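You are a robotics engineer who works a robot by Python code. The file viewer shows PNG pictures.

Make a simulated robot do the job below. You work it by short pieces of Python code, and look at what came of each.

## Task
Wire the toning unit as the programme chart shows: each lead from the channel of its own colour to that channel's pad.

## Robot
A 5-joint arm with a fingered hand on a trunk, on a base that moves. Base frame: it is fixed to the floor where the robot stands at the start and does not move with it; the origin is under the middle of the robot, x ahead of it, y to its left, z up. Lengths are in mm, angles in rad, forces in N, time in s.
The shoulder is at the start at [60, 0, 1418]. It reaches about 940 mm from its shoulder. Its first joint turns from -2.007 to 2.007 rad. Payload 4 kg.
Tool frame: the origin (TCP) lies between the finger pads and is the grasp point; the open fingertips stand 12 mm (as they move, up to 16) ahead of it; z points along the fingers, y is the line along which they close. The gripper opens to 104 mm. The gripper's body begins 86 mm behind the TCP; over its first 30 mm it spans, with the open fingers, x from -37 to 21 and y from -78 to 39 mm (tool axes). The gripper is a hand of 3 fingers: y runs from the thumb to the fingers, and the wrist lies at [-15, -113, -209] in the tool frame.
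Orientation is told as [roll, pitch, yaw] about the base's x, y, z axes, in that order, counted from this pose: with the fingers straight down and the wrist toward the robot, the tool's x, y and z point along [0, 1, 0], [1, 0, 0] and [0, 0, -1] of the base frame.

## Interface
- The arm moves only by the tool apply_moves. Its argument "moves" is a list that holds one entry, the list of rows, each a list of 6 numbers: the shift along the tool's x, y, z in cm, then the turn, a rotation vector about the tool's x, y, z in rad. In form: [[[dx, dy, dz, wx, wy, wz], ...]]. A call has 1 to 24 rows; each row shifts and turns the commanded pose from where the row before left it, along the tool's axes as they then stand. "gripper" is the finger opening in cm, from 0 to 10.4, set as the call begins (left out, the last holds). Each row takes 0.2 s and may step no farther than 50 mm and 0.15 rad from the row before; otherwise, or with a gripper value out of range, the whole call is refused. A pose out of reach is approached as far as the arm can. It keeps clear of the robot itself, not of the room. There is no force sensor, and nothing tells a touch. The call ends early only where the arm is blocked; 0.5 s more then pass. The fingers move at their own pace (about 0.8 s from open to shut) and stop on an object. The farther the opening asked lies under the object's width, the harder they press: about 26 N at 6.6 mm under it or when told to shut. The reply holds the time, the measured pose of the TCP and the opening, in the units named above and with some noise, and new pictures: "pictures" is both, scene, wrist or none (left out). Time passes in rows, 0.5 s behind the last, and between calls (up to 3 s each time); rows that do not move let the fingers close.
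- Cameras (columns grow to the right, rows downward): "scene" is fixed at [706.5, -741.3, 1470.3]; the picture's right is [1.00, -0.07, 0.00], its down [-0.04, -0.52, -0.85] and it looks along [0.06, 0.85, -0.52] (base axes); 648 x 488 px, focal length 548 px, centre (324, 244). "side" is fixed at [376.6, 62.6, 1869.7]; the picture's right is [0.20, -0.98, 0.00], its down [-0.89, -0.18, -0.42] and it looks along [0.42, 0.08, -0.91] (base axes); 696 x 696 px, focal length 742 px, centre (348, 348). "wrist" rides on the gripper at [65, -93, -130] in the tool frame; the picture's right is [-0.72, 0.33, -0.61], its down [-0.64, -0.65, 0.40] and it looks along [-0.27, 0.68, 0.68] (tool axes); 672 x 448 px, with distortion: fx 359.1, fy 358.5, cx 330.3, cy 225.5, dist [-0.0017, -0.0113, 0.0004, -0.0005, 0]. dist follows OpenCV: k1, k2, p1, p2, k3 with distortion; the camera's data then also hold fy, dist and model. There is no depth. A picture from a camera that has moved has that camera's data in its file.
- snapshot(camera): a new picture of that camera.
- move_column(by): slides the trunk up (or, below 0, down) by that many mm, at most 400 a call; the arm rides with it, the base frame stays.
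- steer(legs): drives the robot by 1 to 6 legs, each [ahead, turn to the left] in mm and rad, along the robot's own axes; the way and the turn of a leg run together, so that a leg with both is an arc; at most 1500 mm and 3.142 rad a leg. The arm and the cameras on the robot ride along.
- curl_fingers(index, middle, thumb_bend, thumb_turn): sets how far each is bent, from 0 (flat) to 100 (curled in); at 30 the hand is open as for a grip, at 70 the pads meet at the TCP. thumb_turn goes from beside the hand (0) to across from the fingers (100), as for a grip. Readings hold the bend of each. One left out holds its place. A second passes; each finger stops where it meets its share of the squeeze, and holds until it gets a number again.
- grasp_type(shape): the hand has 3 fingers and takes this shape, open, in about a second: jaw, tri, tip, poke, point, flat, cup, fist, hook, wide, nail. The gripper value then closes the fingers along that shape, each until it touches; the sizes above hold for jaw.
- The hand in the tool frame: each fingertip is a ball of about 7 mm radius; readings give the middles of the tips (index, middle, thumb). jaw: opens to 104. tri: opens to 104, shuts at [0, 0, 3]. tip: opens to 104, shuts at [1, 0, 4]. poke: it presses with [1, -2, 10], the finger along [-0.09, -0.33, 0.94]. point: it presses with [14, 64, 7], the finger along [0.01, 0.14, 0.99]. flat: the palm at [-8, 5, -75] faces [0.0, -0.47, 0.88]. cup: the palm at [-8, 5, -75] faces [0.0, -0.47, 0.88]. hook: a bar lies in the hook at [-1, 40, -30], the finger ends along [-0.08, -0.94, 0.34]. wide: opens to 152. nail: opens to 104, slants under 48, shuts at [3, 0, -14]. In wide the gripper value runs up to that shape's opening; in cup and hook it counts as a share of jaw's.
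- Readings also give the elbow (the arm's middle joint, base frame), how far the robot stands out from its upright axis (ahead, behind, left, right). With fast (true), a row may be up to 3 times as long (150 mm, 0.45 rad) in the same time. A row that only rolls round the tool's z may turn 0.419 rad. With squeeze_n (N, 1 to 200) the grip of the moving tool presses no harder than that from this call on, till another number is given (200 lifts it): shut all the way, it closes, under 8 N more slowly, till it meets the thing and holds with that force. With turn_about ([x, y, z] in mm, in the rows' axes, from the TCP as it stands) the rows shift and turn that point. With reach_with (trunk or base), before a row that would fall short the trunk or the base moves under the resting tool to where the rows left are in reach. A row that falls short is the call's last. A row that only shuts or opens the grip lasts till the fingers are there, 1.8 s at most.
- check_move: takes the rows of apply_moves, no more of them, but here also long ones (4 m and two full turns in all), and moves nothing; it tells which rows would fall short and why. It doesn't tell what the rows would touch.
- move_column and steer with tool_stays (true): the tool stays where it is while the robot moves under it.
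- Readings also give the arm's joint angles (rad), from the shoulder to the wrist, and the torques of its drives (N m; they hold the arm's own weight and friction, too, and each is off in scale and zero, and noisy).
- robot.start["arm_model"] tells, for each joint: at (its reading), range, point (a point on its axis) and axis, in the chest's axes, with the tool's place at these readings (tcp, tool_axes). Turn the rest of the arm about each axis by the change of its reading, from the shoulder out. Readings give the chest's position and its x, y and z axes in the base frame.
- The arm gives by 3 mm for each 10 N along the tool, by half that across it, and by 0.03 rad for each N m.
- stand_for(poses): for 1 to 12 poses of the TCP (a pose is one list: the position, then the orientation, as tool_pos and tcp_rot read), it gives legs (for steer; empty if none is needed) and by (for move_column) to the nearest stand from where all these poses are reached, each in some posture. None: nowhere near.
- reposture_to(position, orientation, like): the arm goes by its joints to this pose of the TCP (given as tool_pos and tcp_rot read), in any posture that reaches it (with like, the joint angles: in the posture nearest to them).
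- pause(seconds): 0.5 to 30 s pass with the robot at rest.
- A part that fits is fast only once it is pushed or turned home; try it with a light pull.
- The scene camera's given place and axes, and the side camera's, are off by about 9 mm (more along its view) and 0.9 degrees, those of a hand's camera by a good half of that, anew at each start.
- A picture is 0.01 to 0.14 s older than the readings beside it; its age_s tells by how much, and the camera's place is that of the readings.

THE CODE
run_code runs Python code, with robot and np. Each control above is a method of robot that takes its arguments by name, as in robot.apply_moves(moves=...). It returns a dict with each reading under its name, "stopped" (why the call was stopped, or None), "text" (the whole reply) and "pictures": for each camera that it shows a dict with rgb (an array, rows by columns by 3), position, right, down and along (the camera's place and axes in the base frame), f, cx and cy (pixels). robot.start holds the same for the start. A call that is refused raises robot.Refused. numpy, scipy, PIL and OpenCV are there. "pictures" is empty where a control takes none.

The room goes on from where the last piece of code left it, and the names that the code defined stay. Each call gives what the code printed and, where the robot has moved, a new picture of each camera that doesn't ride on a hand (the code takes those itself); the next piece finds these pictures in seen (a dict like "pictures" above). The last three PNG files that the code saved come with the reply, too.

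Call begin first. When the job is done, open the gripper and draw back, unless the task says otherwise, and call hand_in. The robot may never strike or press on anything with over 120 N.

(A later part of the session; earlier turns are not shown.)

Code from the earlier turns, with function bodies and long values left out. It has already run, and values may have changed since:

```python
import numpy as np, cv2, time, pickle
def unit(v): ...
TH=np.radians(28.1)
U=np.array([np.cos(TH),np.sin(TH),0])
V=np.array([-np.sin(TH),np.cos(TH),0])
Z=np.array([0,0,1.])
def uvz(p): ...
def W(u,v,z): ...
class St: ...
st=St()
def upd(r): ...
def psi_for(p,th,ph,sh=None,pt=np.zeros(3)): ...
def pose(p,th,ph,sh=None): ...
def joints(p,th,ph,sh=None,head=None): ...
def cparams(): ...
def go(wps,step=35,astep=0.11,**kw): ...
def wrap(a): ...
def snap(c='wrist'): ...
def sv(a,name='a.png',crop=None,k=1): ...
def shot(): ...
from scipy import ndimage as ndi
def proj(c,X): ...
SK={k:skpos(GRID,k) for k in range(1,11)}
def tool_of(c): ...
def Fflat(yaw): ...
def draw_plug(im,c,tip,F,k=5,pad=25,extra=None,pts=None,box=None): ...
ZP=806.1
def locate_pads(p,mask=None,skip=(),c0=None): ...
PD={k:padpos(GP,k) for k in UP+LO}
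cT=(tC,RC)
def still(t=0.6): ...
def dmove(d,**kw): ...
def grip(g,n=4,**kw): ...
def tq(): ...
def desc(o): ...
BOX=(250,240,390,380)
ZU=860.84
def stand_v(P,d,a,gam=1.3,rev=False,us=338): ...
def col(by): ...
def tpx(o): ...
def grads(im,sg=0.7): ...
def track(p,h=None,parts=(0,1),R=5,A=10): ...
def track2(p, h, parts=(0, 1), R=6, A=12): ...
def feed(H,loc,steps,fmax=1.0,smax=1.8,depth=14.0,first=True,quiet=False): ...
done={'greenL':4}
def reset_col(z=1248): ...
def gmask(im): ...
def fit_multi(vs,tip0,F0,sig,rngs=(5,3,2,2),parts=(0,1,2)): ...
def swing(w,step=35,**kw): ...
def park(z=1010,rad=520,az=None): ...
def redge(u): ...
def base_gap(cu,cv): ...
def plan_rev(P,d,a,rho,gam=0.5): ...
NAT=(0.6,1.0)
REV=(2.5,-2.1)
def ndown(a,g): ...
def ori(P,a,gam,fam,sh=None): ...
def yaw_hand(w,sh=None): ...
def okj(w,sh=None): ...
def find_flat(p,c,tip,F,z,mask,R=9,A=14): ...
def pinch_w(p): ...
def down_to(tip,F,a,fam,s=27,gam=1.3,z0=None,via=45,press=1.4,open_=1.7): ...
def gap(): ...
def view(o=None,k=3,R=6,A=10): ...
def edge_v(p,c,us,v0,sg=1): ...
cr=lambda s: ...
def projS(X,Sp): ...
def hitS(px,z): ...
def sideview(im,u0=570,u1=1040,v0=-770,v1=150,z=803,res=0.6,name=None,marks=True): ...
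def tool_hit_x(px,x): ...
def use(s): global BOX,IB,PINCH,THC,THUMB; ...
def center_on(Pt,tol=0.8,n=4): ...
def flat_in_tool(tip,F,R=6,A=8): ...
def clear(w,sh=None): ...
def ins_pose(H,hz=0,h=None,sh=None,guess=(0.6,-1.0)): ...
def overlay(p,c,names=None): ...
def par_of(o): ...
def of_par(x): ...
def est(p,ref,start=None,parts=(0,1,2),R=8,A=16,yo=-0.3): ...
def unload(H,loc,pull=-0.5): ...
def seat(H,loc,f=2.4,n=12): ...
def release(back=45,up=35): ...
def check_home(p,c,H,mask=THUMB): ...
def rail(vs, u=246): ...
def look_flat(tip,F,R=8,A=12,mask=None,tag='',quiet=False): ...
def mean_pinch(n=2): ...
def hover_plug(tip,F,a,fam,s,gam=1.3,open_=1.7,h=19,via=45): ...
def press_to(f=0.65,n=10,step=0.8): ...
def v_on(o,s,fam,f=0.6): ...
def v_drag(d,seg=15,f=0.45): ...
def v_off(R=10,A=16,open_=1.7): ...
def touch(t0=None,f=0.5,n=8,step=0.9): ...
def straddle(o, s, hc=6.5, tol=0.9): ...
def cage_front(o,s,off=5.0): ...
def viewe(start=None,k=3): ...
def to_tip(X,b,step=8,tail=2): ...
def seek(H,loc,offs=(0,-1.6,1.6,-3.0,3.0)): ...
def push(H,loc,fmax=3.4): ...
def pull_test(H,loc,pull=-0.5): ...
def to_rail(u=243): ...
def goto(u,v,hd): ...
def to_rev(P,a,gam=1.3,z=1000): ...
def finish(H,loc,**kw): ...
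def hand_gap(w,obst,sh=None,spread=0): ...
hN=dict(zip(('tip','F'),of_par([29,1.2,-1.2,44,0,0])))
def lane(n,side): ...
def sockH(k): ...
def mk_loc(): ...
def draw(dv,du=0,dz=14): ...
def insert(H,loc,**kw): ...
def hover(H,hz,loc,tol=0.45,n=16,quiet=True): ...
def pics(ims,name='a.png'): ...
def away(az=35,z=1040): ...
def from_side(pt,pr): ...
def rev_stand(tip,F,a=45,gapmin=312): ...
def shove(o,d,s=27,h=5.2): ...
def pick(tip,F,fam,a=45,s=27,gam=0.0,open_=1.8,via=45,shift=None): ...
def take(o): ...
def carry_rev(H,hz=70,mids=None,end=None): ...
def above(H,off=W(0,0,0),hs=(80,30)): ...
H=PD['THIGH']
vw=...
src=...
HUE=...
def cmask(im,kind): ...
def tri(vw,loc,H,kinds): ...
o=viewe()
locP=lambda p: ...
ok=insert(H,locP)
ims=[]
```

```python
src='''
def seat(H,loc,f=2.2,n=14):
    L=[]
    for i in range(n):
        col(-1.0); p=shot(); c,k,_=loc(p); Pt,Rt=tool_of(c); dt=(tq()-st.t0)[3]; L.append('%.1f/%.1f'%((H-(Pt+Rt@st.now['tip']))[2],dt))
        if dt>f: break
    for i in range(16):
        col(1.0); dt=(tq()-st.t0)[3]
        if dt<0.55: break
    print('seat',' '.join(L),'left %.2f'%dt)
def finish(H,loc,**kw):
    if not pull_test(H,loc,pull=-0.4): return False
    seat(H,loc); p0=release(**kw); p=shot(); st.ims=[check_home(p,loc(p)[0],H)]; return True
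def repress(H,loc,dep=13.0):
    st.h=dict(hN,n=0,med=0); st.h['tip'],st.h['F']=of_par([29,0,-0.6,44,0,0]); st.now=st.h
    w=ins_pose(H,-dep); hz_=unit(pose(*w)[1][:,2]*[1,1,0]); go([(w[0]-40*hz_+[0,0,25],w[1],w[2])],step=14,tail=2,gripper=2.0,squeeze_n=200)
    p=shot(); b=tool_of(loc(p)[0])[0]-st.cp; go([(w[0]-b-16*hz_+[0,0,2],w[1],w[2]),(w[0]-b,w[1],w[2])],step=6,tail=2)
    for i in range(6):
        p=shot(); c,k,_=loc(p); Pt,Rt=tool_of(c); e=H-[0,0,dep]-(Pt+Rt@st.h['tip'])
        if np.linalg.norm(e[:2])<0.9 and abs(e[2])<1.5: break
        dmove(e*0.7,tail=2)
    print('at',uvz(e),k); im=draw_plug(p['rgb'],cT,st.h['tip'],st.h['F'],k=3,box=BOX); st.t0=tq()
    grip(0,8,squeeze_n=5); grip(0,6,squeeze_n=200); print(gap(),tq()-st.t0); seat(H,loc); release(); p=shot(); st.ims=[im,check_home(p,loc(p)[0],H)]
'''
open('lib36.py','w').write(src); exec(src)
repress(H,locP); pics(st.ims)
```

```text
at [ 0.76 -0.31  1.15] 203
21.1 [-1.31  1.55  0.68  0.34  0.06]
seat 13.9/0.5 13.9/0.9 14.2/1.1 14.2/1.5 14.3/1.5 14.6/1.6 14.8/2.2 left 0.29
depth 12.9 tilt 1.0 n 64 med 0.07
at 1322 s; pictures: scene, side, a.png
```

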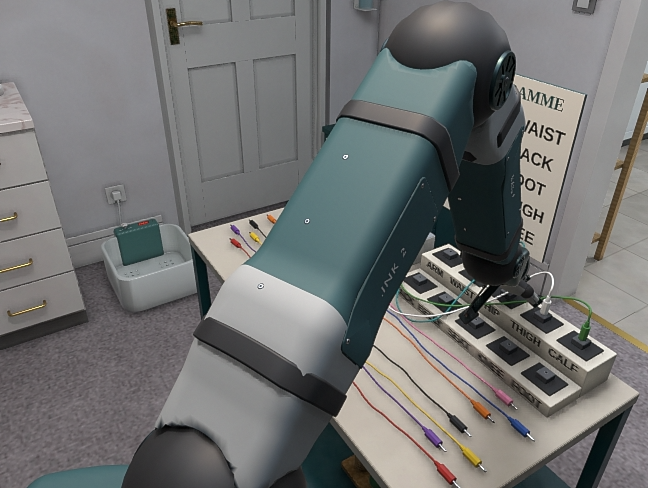

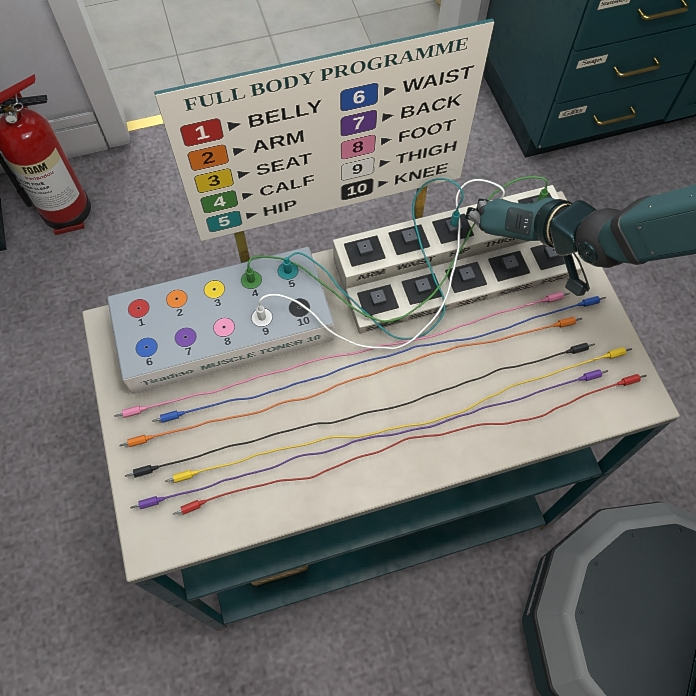

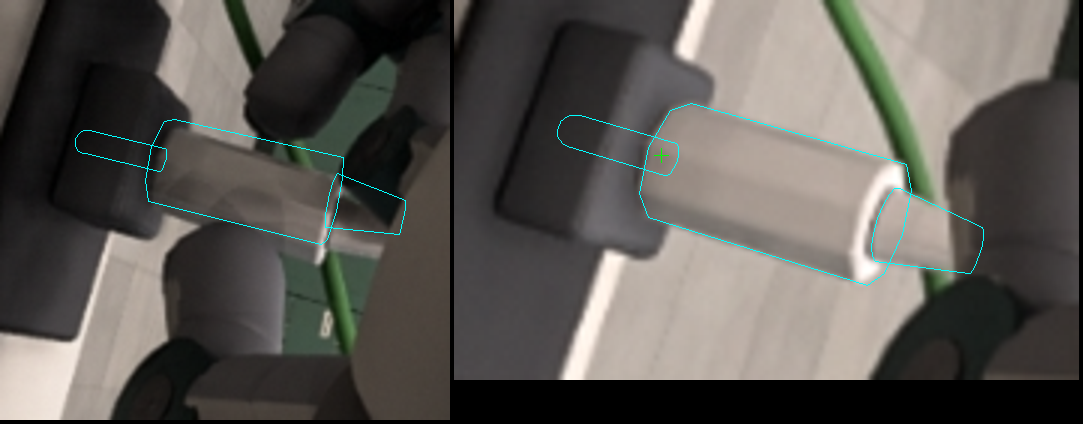

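```python
src='''
def shape(s,g=1.9):
    upd(robot.grasp_type(shape=s)); use(s); grip(g,5,squeeze_n=200)
def repress(H,loc,dep=13.0):
    st.h=dict(n=0,med=0); st.h['tip'],st.h['F']=of_par([28,-1,-0.6,47,0,0]); st.now=st.h
    w=ins_pose(H,-dep); hz_=unit(pose(*w)[1][:,2]*[1,1,0]); go([(w[0]-40*hz_+[0,0,25],w[1],w[2])],step=14,tail=2,gripper=1.9,squeeze_n=200)
    p=shot(); b=tool_of(loc(p)[0])[0]-st.cp; go([(w[0]-b-16*hz_+[0,0,2],w[1],w[2]),(w[0]-b,w[1],w[2])],step=6,tail=2)
    for i in range(6):
        p=shot(); c,k,_=loc(p); Pt,Rt=tool_of(c); e=H-[0,0,dep]-(Pt+Rt@st.h['tip'])
        if np.linalg.norm(e[:2])<0.9 and abs(e[2])<1.5: break
        dmove(e*0.7,tail=2)
    print('at',uvz(e),k); im=draw_plug(p['rgb'],cT,st.h['tip'],st.h['F'],k=3,box=BOX); st.t0=tq()
    grip(0,8,squeeze_n=5); grip(0,6,squeeze_n=200); print(gap(),tq()-st.t0); seat(H,loc); release(); p=shot(); st.ims=[im,check_home(p,loc(p)[0],H)]
'''
open('lib37.py','w').write(src); exec(src)
dmove(W(-70,0,60),step=20); shape('tip'); repress(H,locP); pics(st.ims)
```

```text
at [0.65 0.25 0.69] 239
20.2 [ 0.25  0.72  0.93  0.34 -0.01]
seat 14.0/0.8 14.1/1.0 14.4/1.1 14.5/1.4 15.3/1.5 15.4/1.8 15.7/2.1 16.1/2.6 left 0.45
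depth 13.7 tilt 0.9 n 69 med 0.12
at 1348 s; pictures: scene, side, a.png
```

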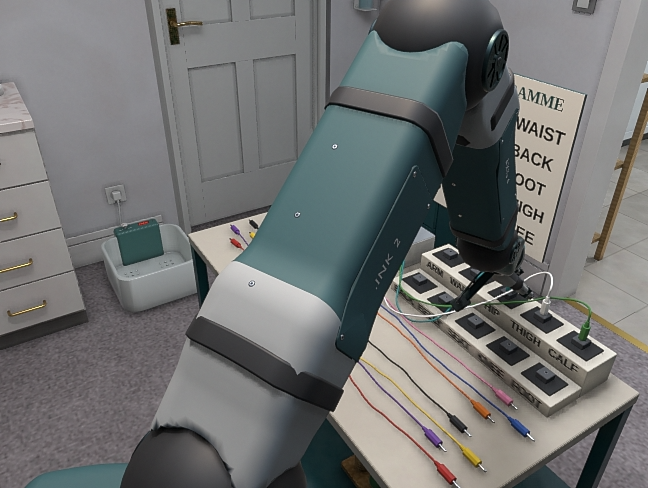

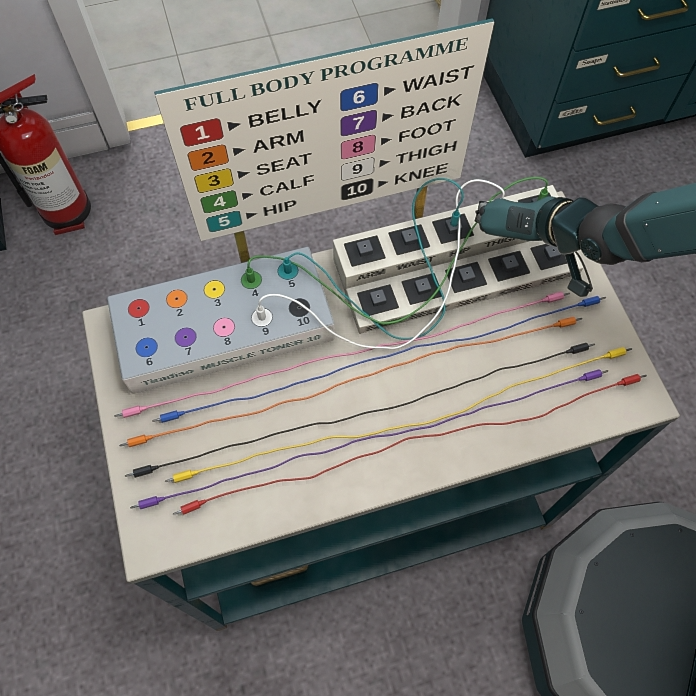

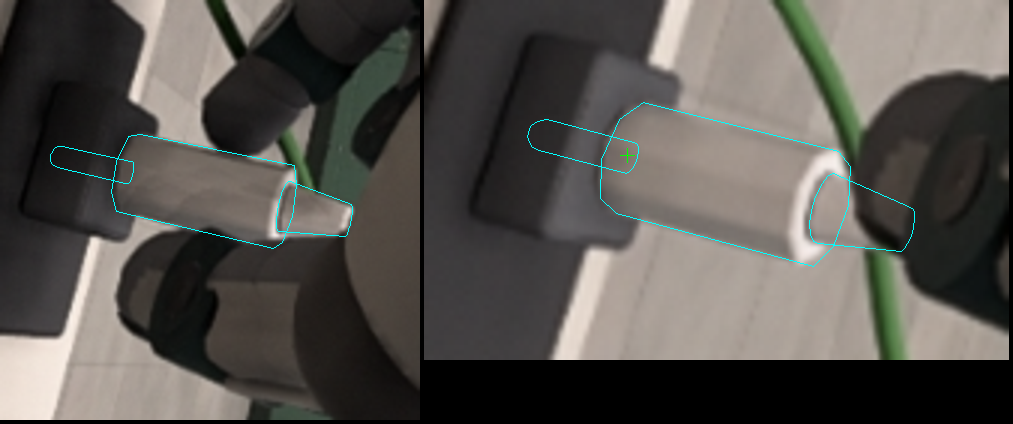

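```python
done['whiteR']='THIGH'
def go_L(tip,F,a=45):
    vs=stand_v(tip-27*F[:,0],F[:,0],a,0.5,us=245); print('vs',round(vs)); to_rail(); rail(vs); reset_col(1160)
    w=ori(tip-27*F[:,0]+[0,0,170],a,0,NAT); print(okj(w)); swing(w)
away(az=10); shape('nail',1.8)
tip,F=lane('purple','L'); go_L(tip,F); print(pick(tip,F,NAT,s=29)); pics(st.ims)
```

```text
vs -388
base [ 245.98 -867.52 1150.2 ] head 90.7 []
base [ 247.   -460.52 1149.8 ] head 89.6 []
base [ 247.26 -447.74 1149.7 ] head 89.6 []
True
skew -0.2 ok True
seen [694.3 102.7] yaw 89.2 s 28.2 h 21.2 y 12.6 a 45.0 dy 1.4 n 94 med 0.25 sc 0.70
touch 3.4/0.19 3.0/0.40 3.3/0.09 2.9/0.32 1.8/0.57 2.0/1.15
down [694.8 106.1] yaw 82.2 s 31.8 h 2.2 y -3.0 a 45.2 dy 7.8 n 126 med 0.12 sc 0.63
  gap 23.3 s 31.5 h 1.9 y -1.4 a 45.0 dy 5.5 n 122 med 0.23 sc 0.94 [2.2, 10.0, -13.5] [2.4, -13.3, -15.7]
  gap 21.6 s 31.6 h 1.6 y -0.8 a 43.0 dy -1.8 n 125 med 0.22 sc 0.94 [3.8, 10.1, -12.8] [1.9, -11.5, -15.9]
True
at 1384 s; pictures: scene, side, a.png
```

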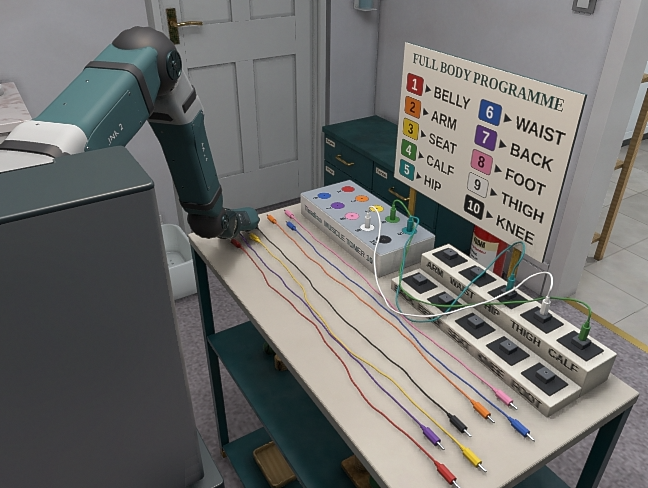

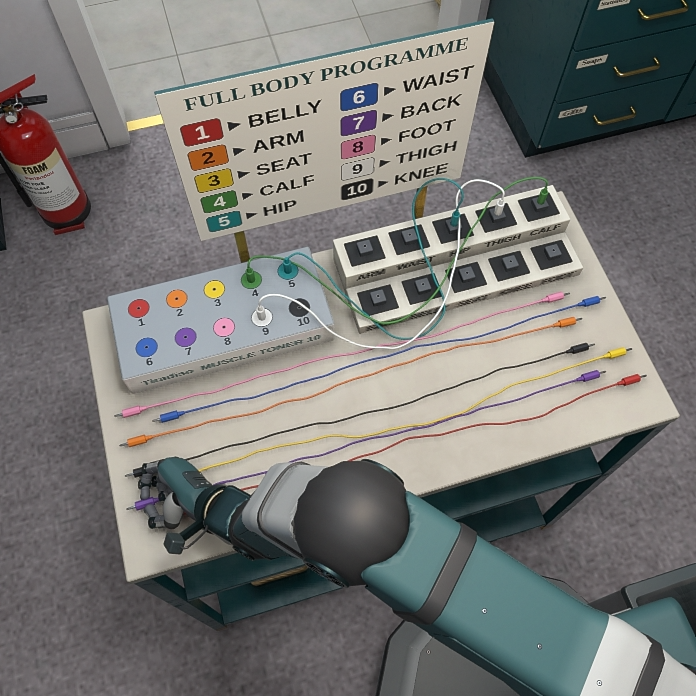

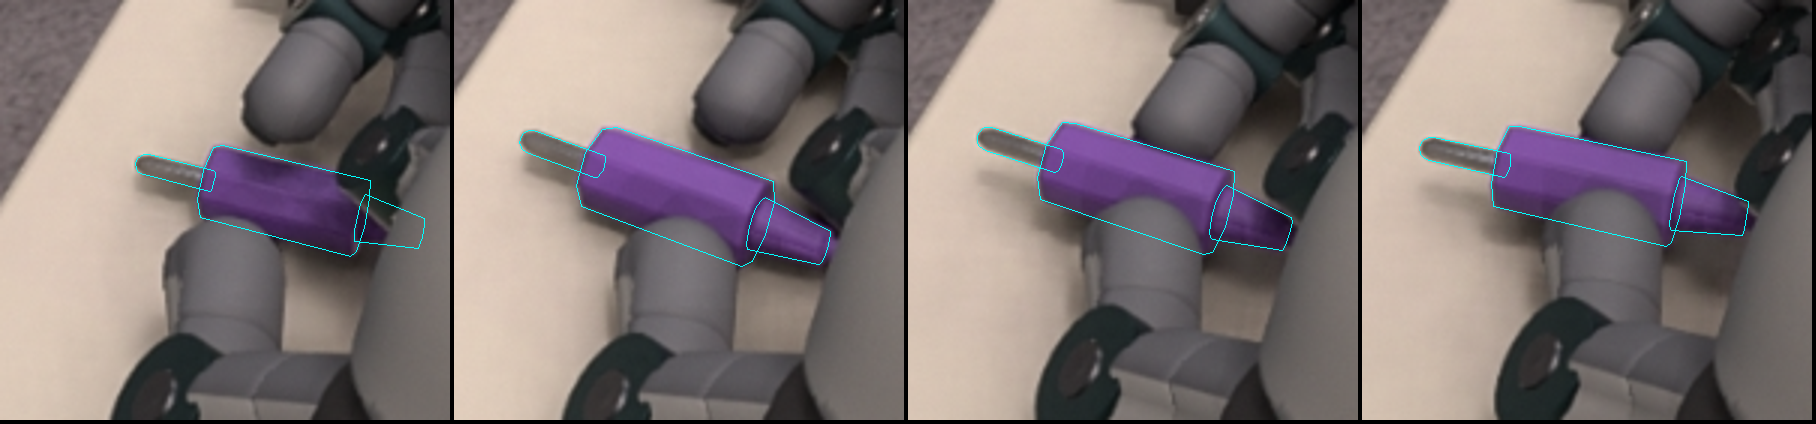

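```python
src='''
def carry_nat(H,end=None,hz=105):
    w=ins_pose(H,-14); j=joints(*w); print('psi %.0f'%np.degrees(psi_for(*w)-TH),okj(w),j and round(j['D']),clear(w),hand_gap(w,{k:(SK[v] if isinstance(v,int) else PD[v]) for k,v in done.items()},spread=6))
    _,th,ph,_=cparams(); a=uvz(st.cp); h=uvz(H); e=np.array([min(h[0]-90,850),h[1]*0.8+a[1]*0.2]) if end is None else np.array(end); f=lambda t,z: W(*(a[:2]+(e-a[:2])*t),z)
    wp=[(st.cp+W(0,-min(50,max(a[1]-e[1],0)*0.4),100),th,ph),(f(0.6,990),0.75,0.0),(f(1,ZU+hz+35),w[1],w[2])]
    if not all(okj(x) for x in wp): print([okj(x) for x in wp]); return False
    go(wp,step=16,astep=0.07,tail=2); st.ims=[]; o=viewe(); return o['sc']>0.7 and not st.bad
'''
open('lib38.py','w').write(src); exec(src)
draw(95); H=sockH(7); locU=mk_loc()
if carry_nat(H): vw=above(H,hs=(70,30))
```

```text
psi 29 True 593 umax 946 zmin body 911 cam [763. -83. 907.] wrist [ 751. -107. 1021.] (69.5, 'whiteL', 1)
  gap 21.6 s 31.7 h 1.6 y -0.8 a 41.5 dy -2.8 n 125 med 0.19 sc 0.90 [3.8, 10.1, -12.8] [1.9, -11.5, -15.9]
  gap 21.6 s 31.8 h 1.7 y -0.8 a 41.4 dy -2.9 n 123 med 0.19 sc 0.91 [3.8, 10.1, -12.8] [1.9, -11.5, -15.9]
  gap 21.6 s 31.8 h 1.8 y -0.7 a 41.9 dy -2.8 n 125 med 0.24 sc 0.92 [3.8, 10.1, -12.8] [1.9, -11.5, -15.9]
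at 1400 s; pictures: scene, side, b.png
```

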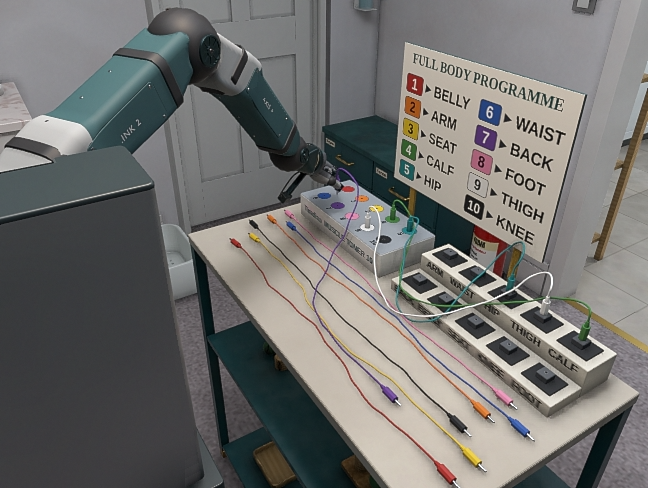

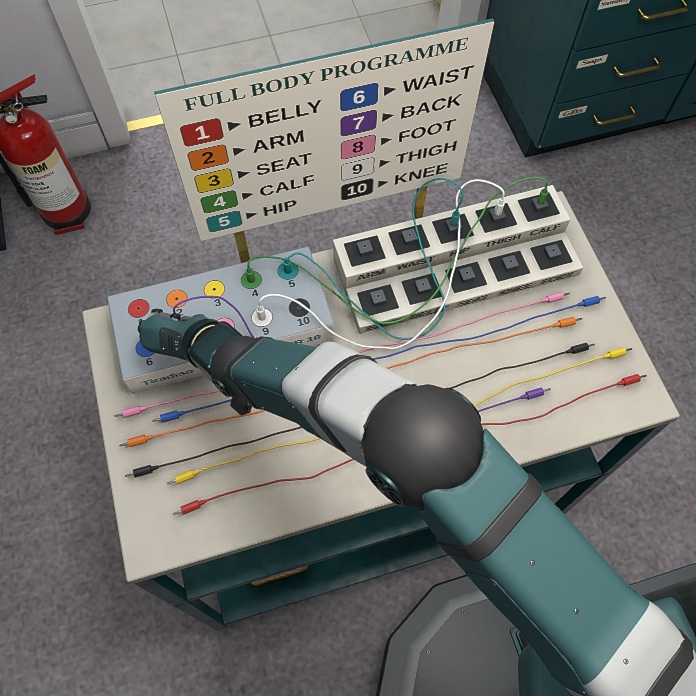

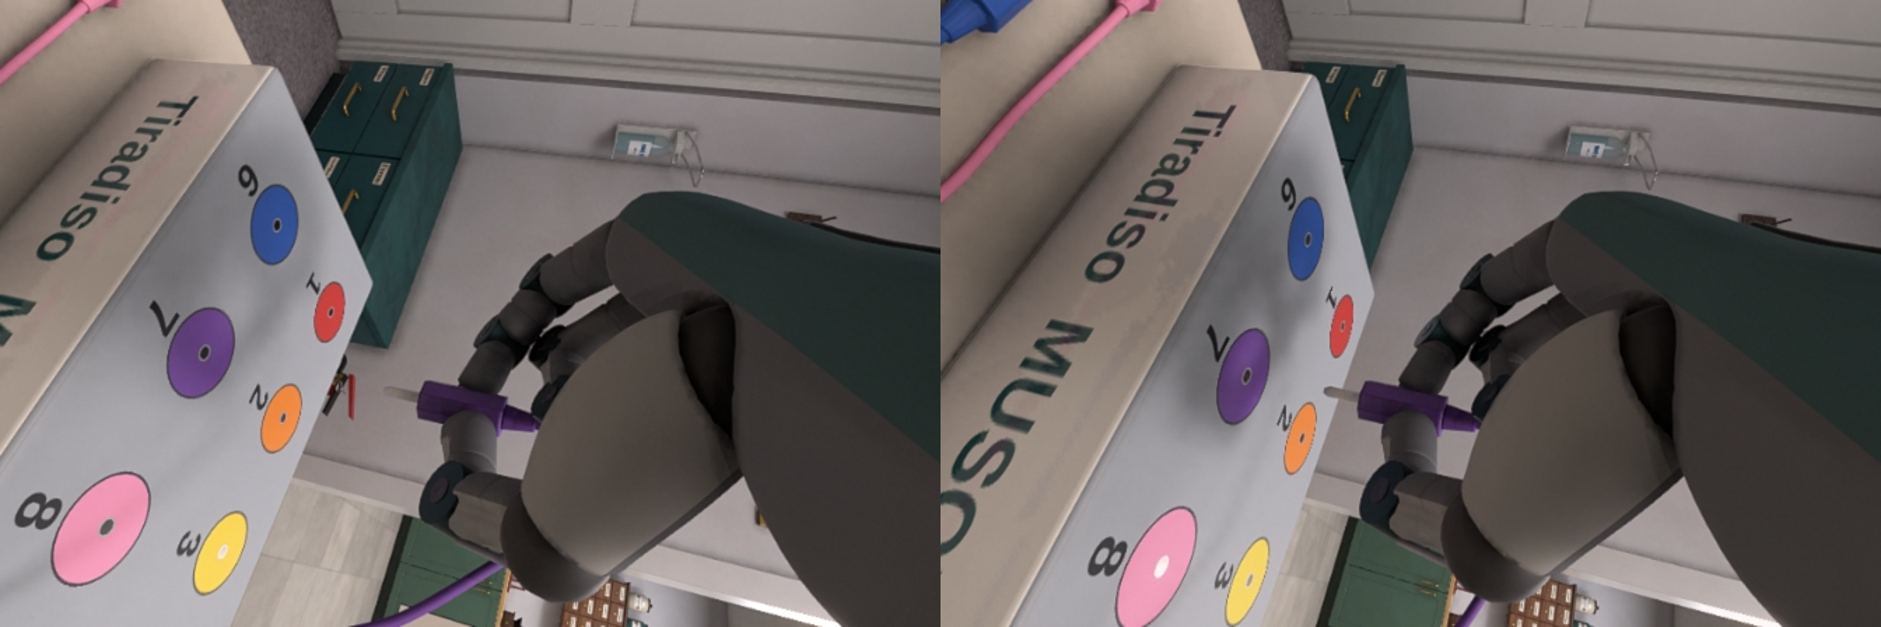

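```python
ok=insert(H,locU); print(ok); pics(st.ims)
if ok:
    done['purpleL']=7; away(az=70); im=snap('side'); sideview(im,620,780,-730,-400,z=806,res=0.3,name='b.png')
```

```text
hover 0.2 0.6 0.7 0.8 0.4 err [0.1 0.4 0.6] n5 tilt 0.8 s 31.7 h 1.6 y -0.9 a 41.5 dy -3.2 n 127 med 0.25 sc 0.95
off 0.0: depth 2.6 force -0.02 slip [-0.   0.3  0.4] steps 4
push 3.8/-0.0 4.5/0.5 5.9/0.5 5.9/0.7 7.4/0.6 8.4/0.7 9.0/0.7 9.2/1.0 9.8/1.4 10.2/1.2 10.4/1.7 11.3/1.8 11.3/2.1 13.4/1.7 13.5/1.8 14.7/1.7 15.6/1.9 16.1/1.9 16.1/2.6 slip [ 0.3 -0.2  1.4] xy [0.2 0.3]
pull -0.90 hand depth 13.4 3
seat 15.2/0.7 15.1/1.1 15.3/1.2 15.6/1.6 15.7/2.0 15.8/2.0 15.9/2.4 left 0.21
depth 13.7 tilt 0.4 n 70 med 0.07
True
at 1444 s; pictures: scene, side, a.png, b.png
```

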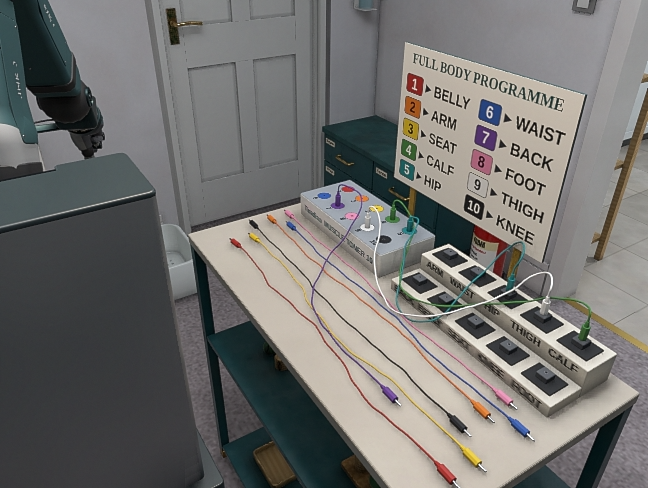

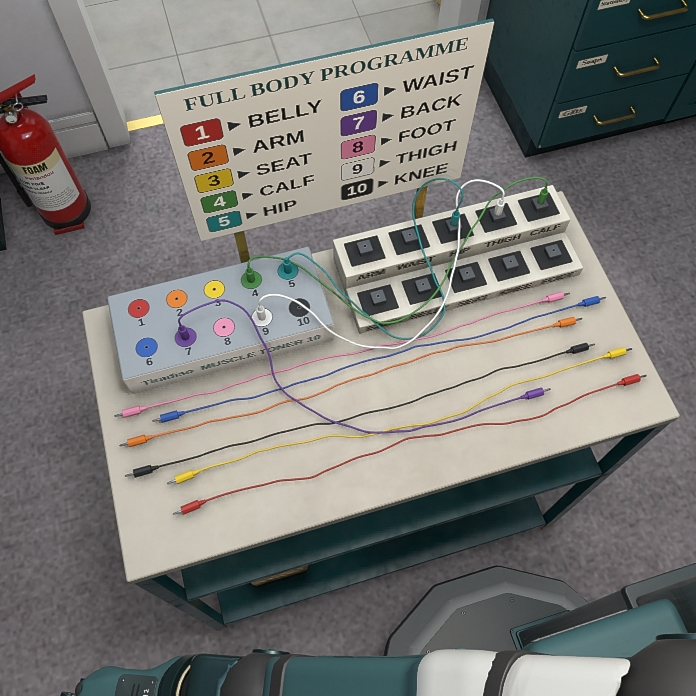

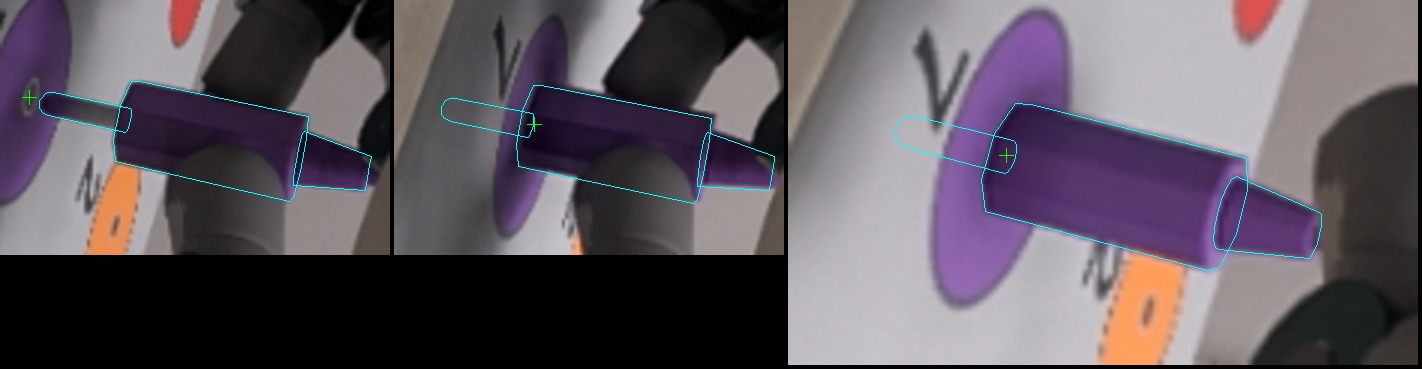

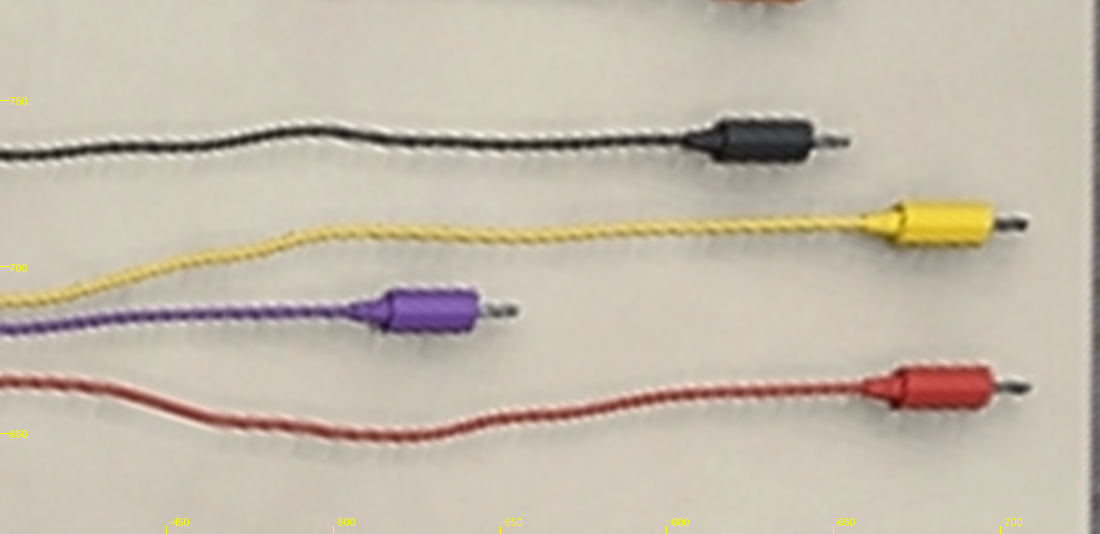

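```python
def go_R(tip,F,a=45,z=1170):
    b=rev_stand(tip,F,a); park(z=1030,az=st.head-np.radians(20 if abs(wrap(st.head-TH-np.pi/2))<0.2 else 0)); goto(*b); reset_col(z); to_rev(tip-27*F[:,0],a,0,z=965)
tip=W(686.5,-556,ZP); F=Fflat(np.radians(-90)); go_R(tip,F); ok=pick(tip,F,REV,s=29,shift=-6*U); print(ok); pics(st.ims)
```

```text
stand [ 297. -853.   43.] rho 630 gap 315
base [ 246.62 -909.01 1146.2 ] head 90.1 []
base [ 297.24 -854.53 1144.2 ] head 46.9 []
skew -0.2 ok True
seen [ 686.7 -556.2] yaw -91.2 s 29.4 h 17.8 y 10.6 a 44.9 dy 0.3 n 93 med 0.29 sc 0.73
shoved [ 679.4 -556.1] yaw -96.3 s 30.0 h 6.3 y -2.1 a 44.9 dy 7.0 n 111 med 0.16 sc 0.83
touch 5.3/-0.08 4.3/-0.12 3.7/-0.28 2.5/-0.66 2.3/-0.81
down [ 677.  -557.7] yaw -101.3 s 30.8 h 2.4 y -1.9 a 44.9 dy 12.1 n 126 med 0.15 sc 0.84
  gap 22.9 s 30.2 h 1.7 y -1.5 a 42.6 dy 4.6 n 123 med 0.27 sc 0.92 [2.6, 10.0, -12.9] [1.1, -12.9, -15.5]
  gap 22.2 s 30.4 h 1.4 y -1.1 a 41.7 dy -1.1 n 123 med 0.26 sc 0.96 [3.4, 10.3, -13.2] [2.1, -11.9, -16.4]
True
at 1483 s; pictures: scene, side, a.png
```

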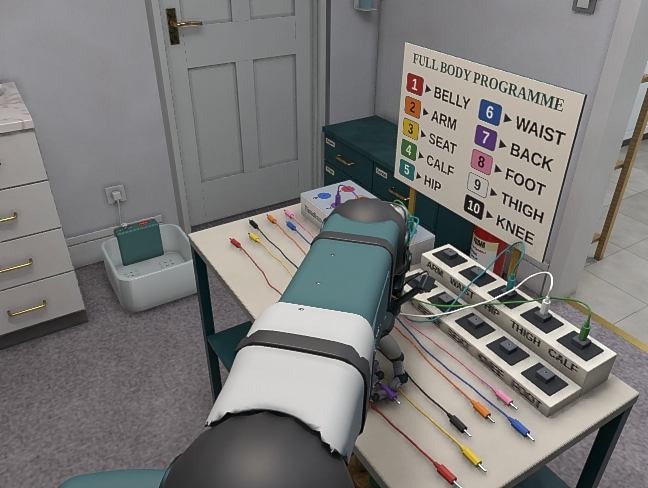

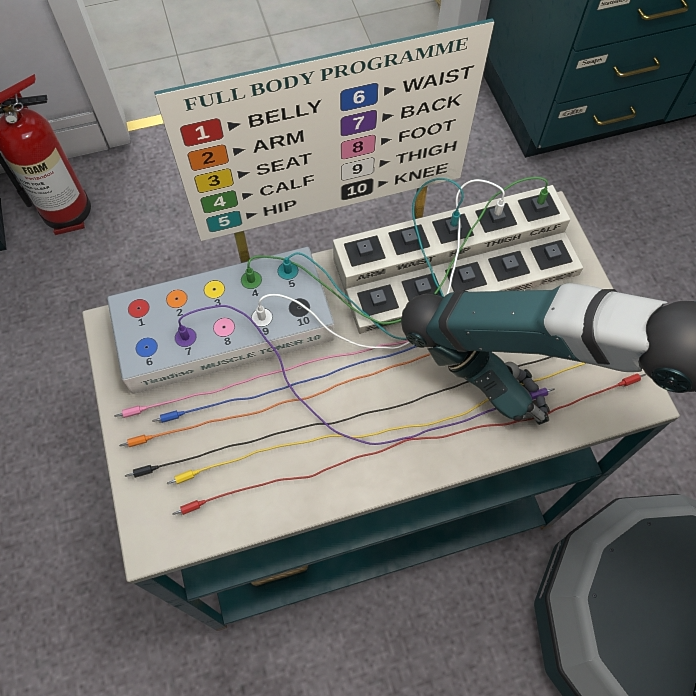

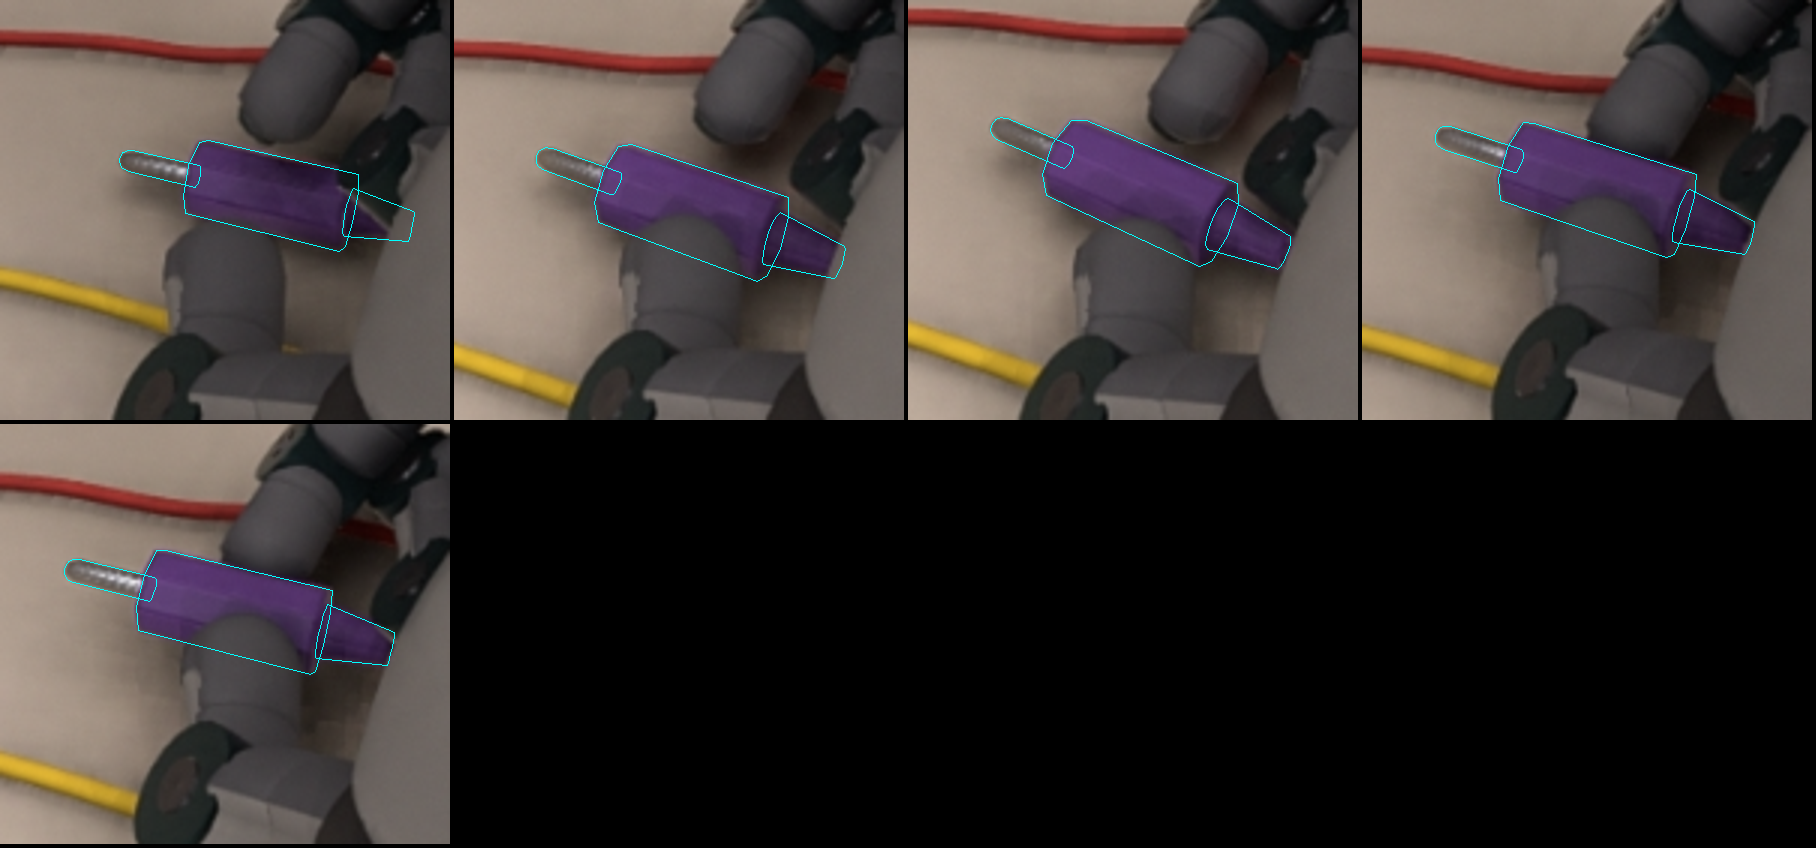

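```python
H=PD['BACK']
if carry_rev(H,end=(815,-400)): vw=above(H,hs=(85,40)); tri(vw,locP,H,['green','teal'])
```

```text
psi 41 True 583 umax 937 zmin body 891 cam [ 769. -421.  885.] wrist [ 760. -445.  999.]
  gap 22.5 s 31.0 h 1.6 y -1.1 a 40.2 dy -0.6 n 119 med 0.15 sc 0.85 [3.4, 10.3, -13.2] [3.3, -12.2, -15.1]
  gap 22.5 s 31.0 h 1.5 y -1.1 a 40.1 dy -0.6 n 113 med 0.15 sc 0.81 [3.4, 10.3, -13.2] [3.3, -12.2, -15.1]
  gap 22.5 s 31.1 h 1.6 y -1.1 a 41.4 dy 0.3 n 114 med 0.20 sc 0.82 [3.4, 10.3, -13.2] [3.3, -12.2, -15.1]
green v-40: v-20: v0:(-49,-2) v20:(-36,12) v40:(-17,7)
teal v-40: v-20: v0: v20:(-32,18),(-33,65) v40:(-11,11),(-12,56),(-10,69)
at 1496 s; pictures: scene, side, b.png
```

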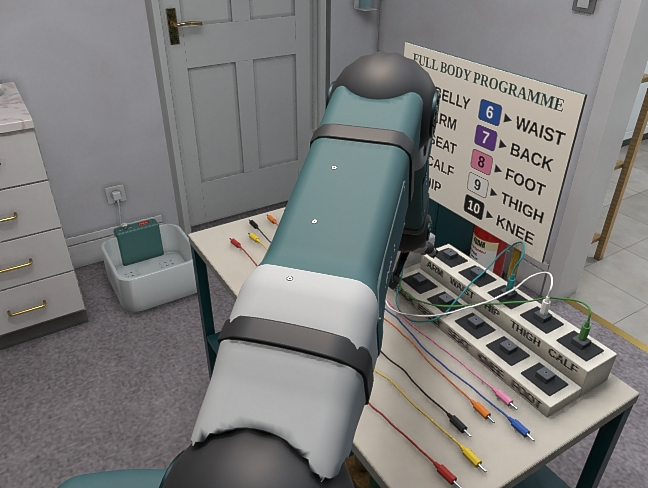

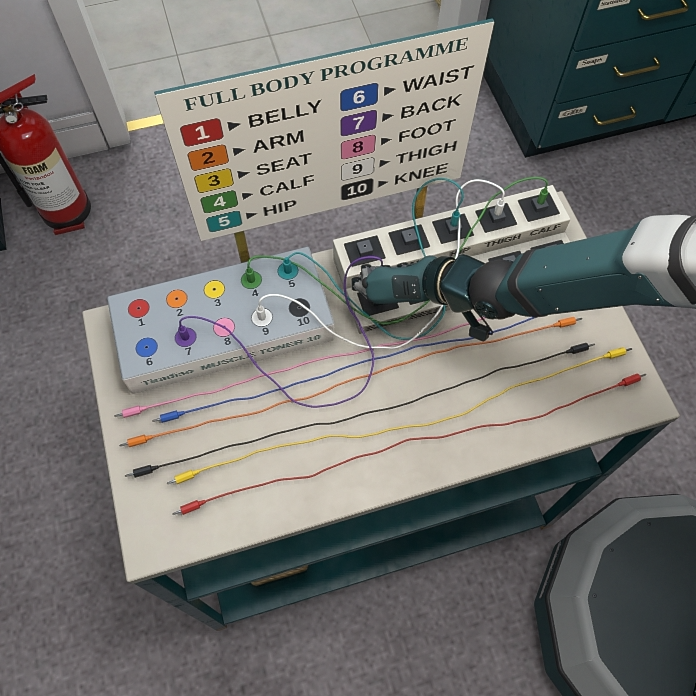

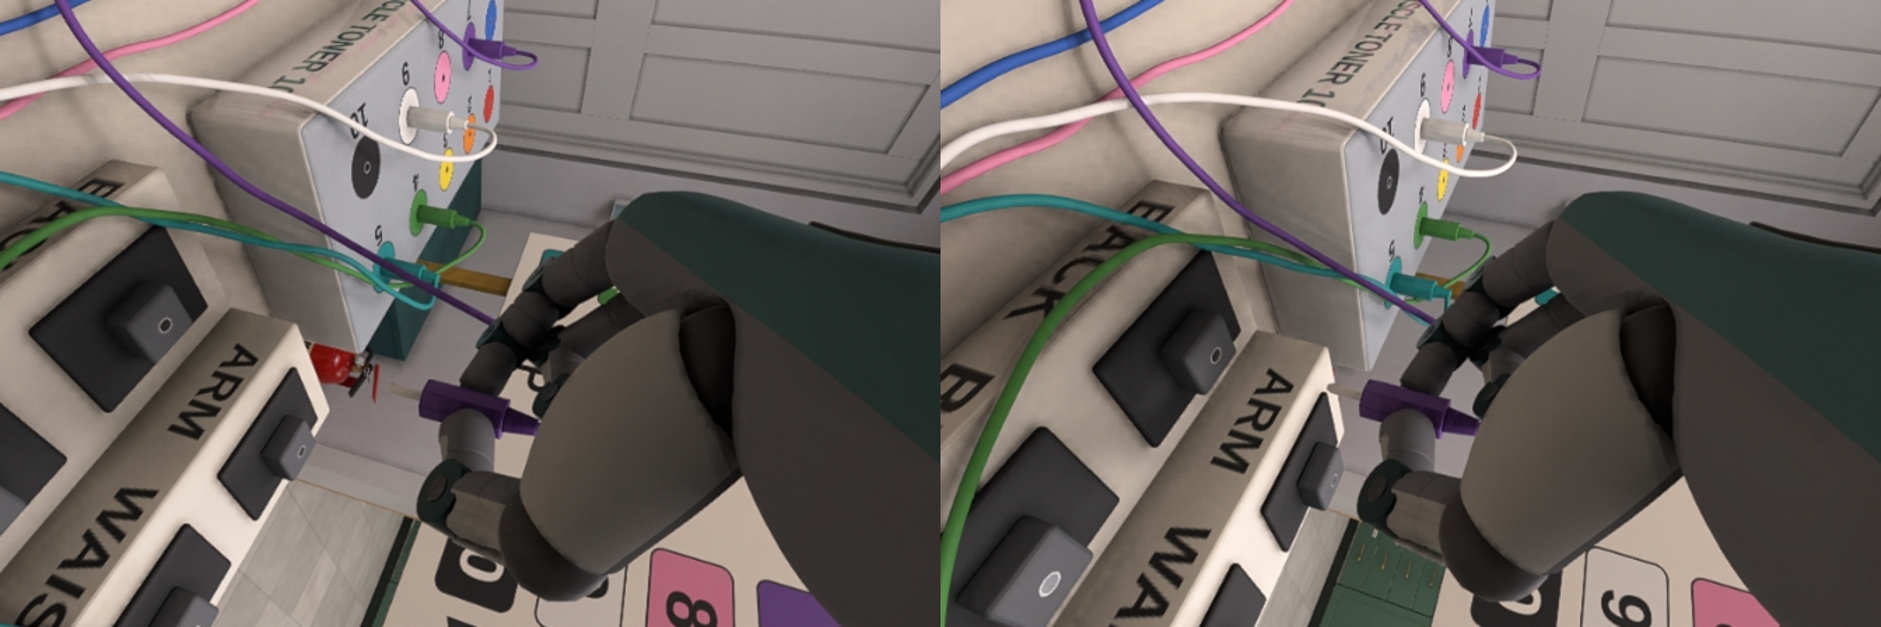

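```python
ok=insert(H,locP); print(ok); pics(st.ims)
```

```text
hover 2.0 2.1 1.2 2.0 1.6 1.0 0.9 1.0 3.3 2.3 2.9 3.2 2.6 0.1 2.7 2.6 err [-2.  -1.7 -0.6] n90 tilt 4.1 s 31.2 h 1.7 y -1.1 a 42.2 dy 0.8 n 123 med 0.20 sc 0.83
no hover
False
at 1509 s; pictures: scene, side
```

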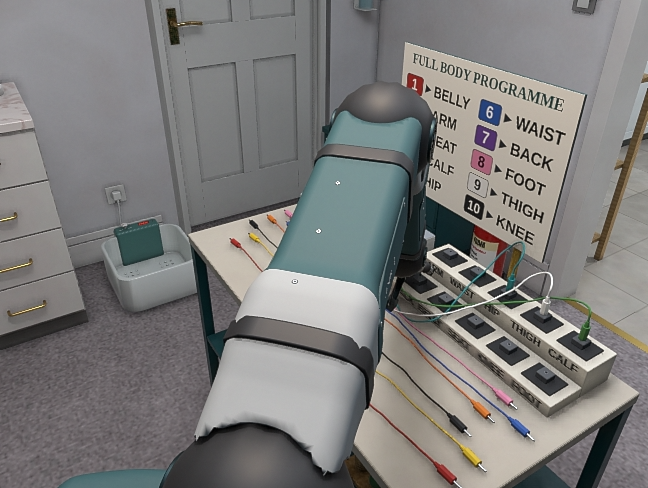

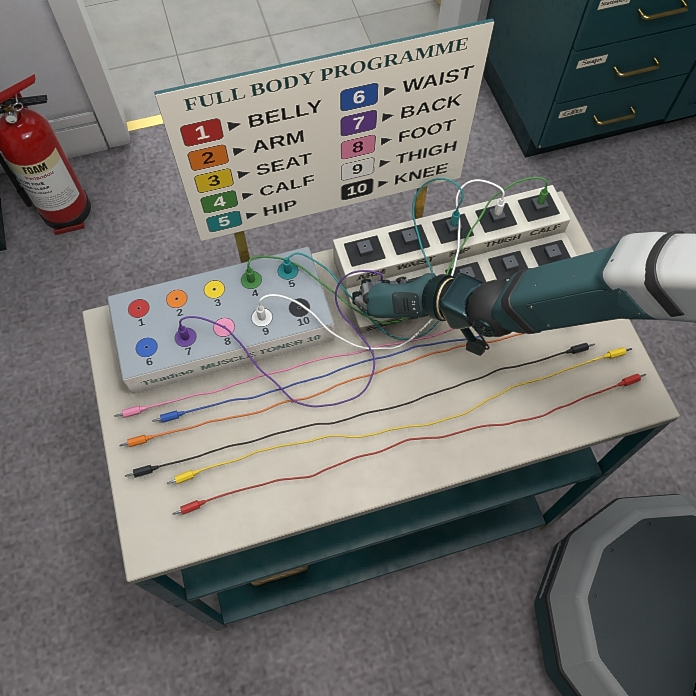

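```python
st.ims=[]
for l in st.log[-16:]: print(l['time_s'],l['fingertips'][0],l['fingertips'][2])
for i in range(4):
    still(0.6); p=shot(); c,k,e=locP(p); Pt,Rt=tool_of(c); o=est(p,st.ref,st.h); print(uvz(Pt-p['tp']).round(1),k,round(e,2),uvz(Pt+Rt@o['tip']-H).round(1),desc(o).split('] ')[1],round(o['sc'],2)); st.ims.append(draw_plug(p['rgb'],cT,o['tip'],o['F'],k=3,box=(240,235,395,335),extra=proj(c,H)))
pics(st.ims); sv(overlay(p,c),'b.png')
```

```text
1498.1 [3.4, 10.3, -13.2] [3.3, -12.2, -15.1]
1498.8 [3.4, 10.3, -13.2] [3.3, -12.2, -15.1]
1499.5 [3.4, 10.3, -13.2] [3.3, -12.2, -15.1]
1500.2 [3.4, 10.3, -13.2] [3.3, -12.2, -15.1]
1500.9 [3.4, 10.3, -13.2] [3.3, -12.2, -15.1]
1501.6 [3.4, 10.3, -13.2] [3.3, -12.2, -15.1]
1502.3 [3.4, 10.3, -13.2] [3.3, -12.2, -15.1]
1503.0 [3.4, 10.3, -13.2] [3.3, -12.2, -15.1]
1503.7 [3.4, 10.3, -13.2] [3.3, -12.2, -15.1]
1504.4 [3.4, 10.3, -13.2] [3.3, -12.2, -15.1]
1505.1 [3.4, 10.3, -13.2] [3.3, -12.2, -15.1]
1505.8 [3.4, 10.3, -13.2] [3.3, -12.2, -15.1]
1506.5 [3.4, 10.3, -13.2] [3.3, -12.2, -15.1]
1507.2 [3.4, 10.3, -13.2] [3.3, -12.2, -15.1]
1507.9 [3.4, 10.3, -13.2] [3.3, -12.2, -15.1]
1508.6 [3.4, 10.3, -13.2] [3.3, -12.2, -15.1]
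[ 0.4  0.2 -0. ] 92 0.2 [-0.2 -0.6  2.6] s 31.2 h 1.6 y -1.2 a 41.0 dy 0.1 n 122 med 0.20 0.82
[ 0.3  0.2 -0.1] 93 0.19 [-1.7 -1.4  2.5] s 31.2 h 1.4 y -1.3 a 38.8 dy -1.5 n 123 med 0.27 0.82
[ 0.4  0.2 -0.1] 93 0.19 [-0.3 -0.6  2.6] s 31.2 h 1.6 y -1.2 a 40.9 dy -0.0 n 122 med 0.21 0.82
[ 0.4  0.2 -0. ] 92 0.17 [-0.3 -0.6  2.6] s 31.2 h 1.6 y -1.1 a 40.9 dy -0.0 n 120 med 0.20 0.82
at 1511 s; pictures: scene, side, a.png, b.png
```

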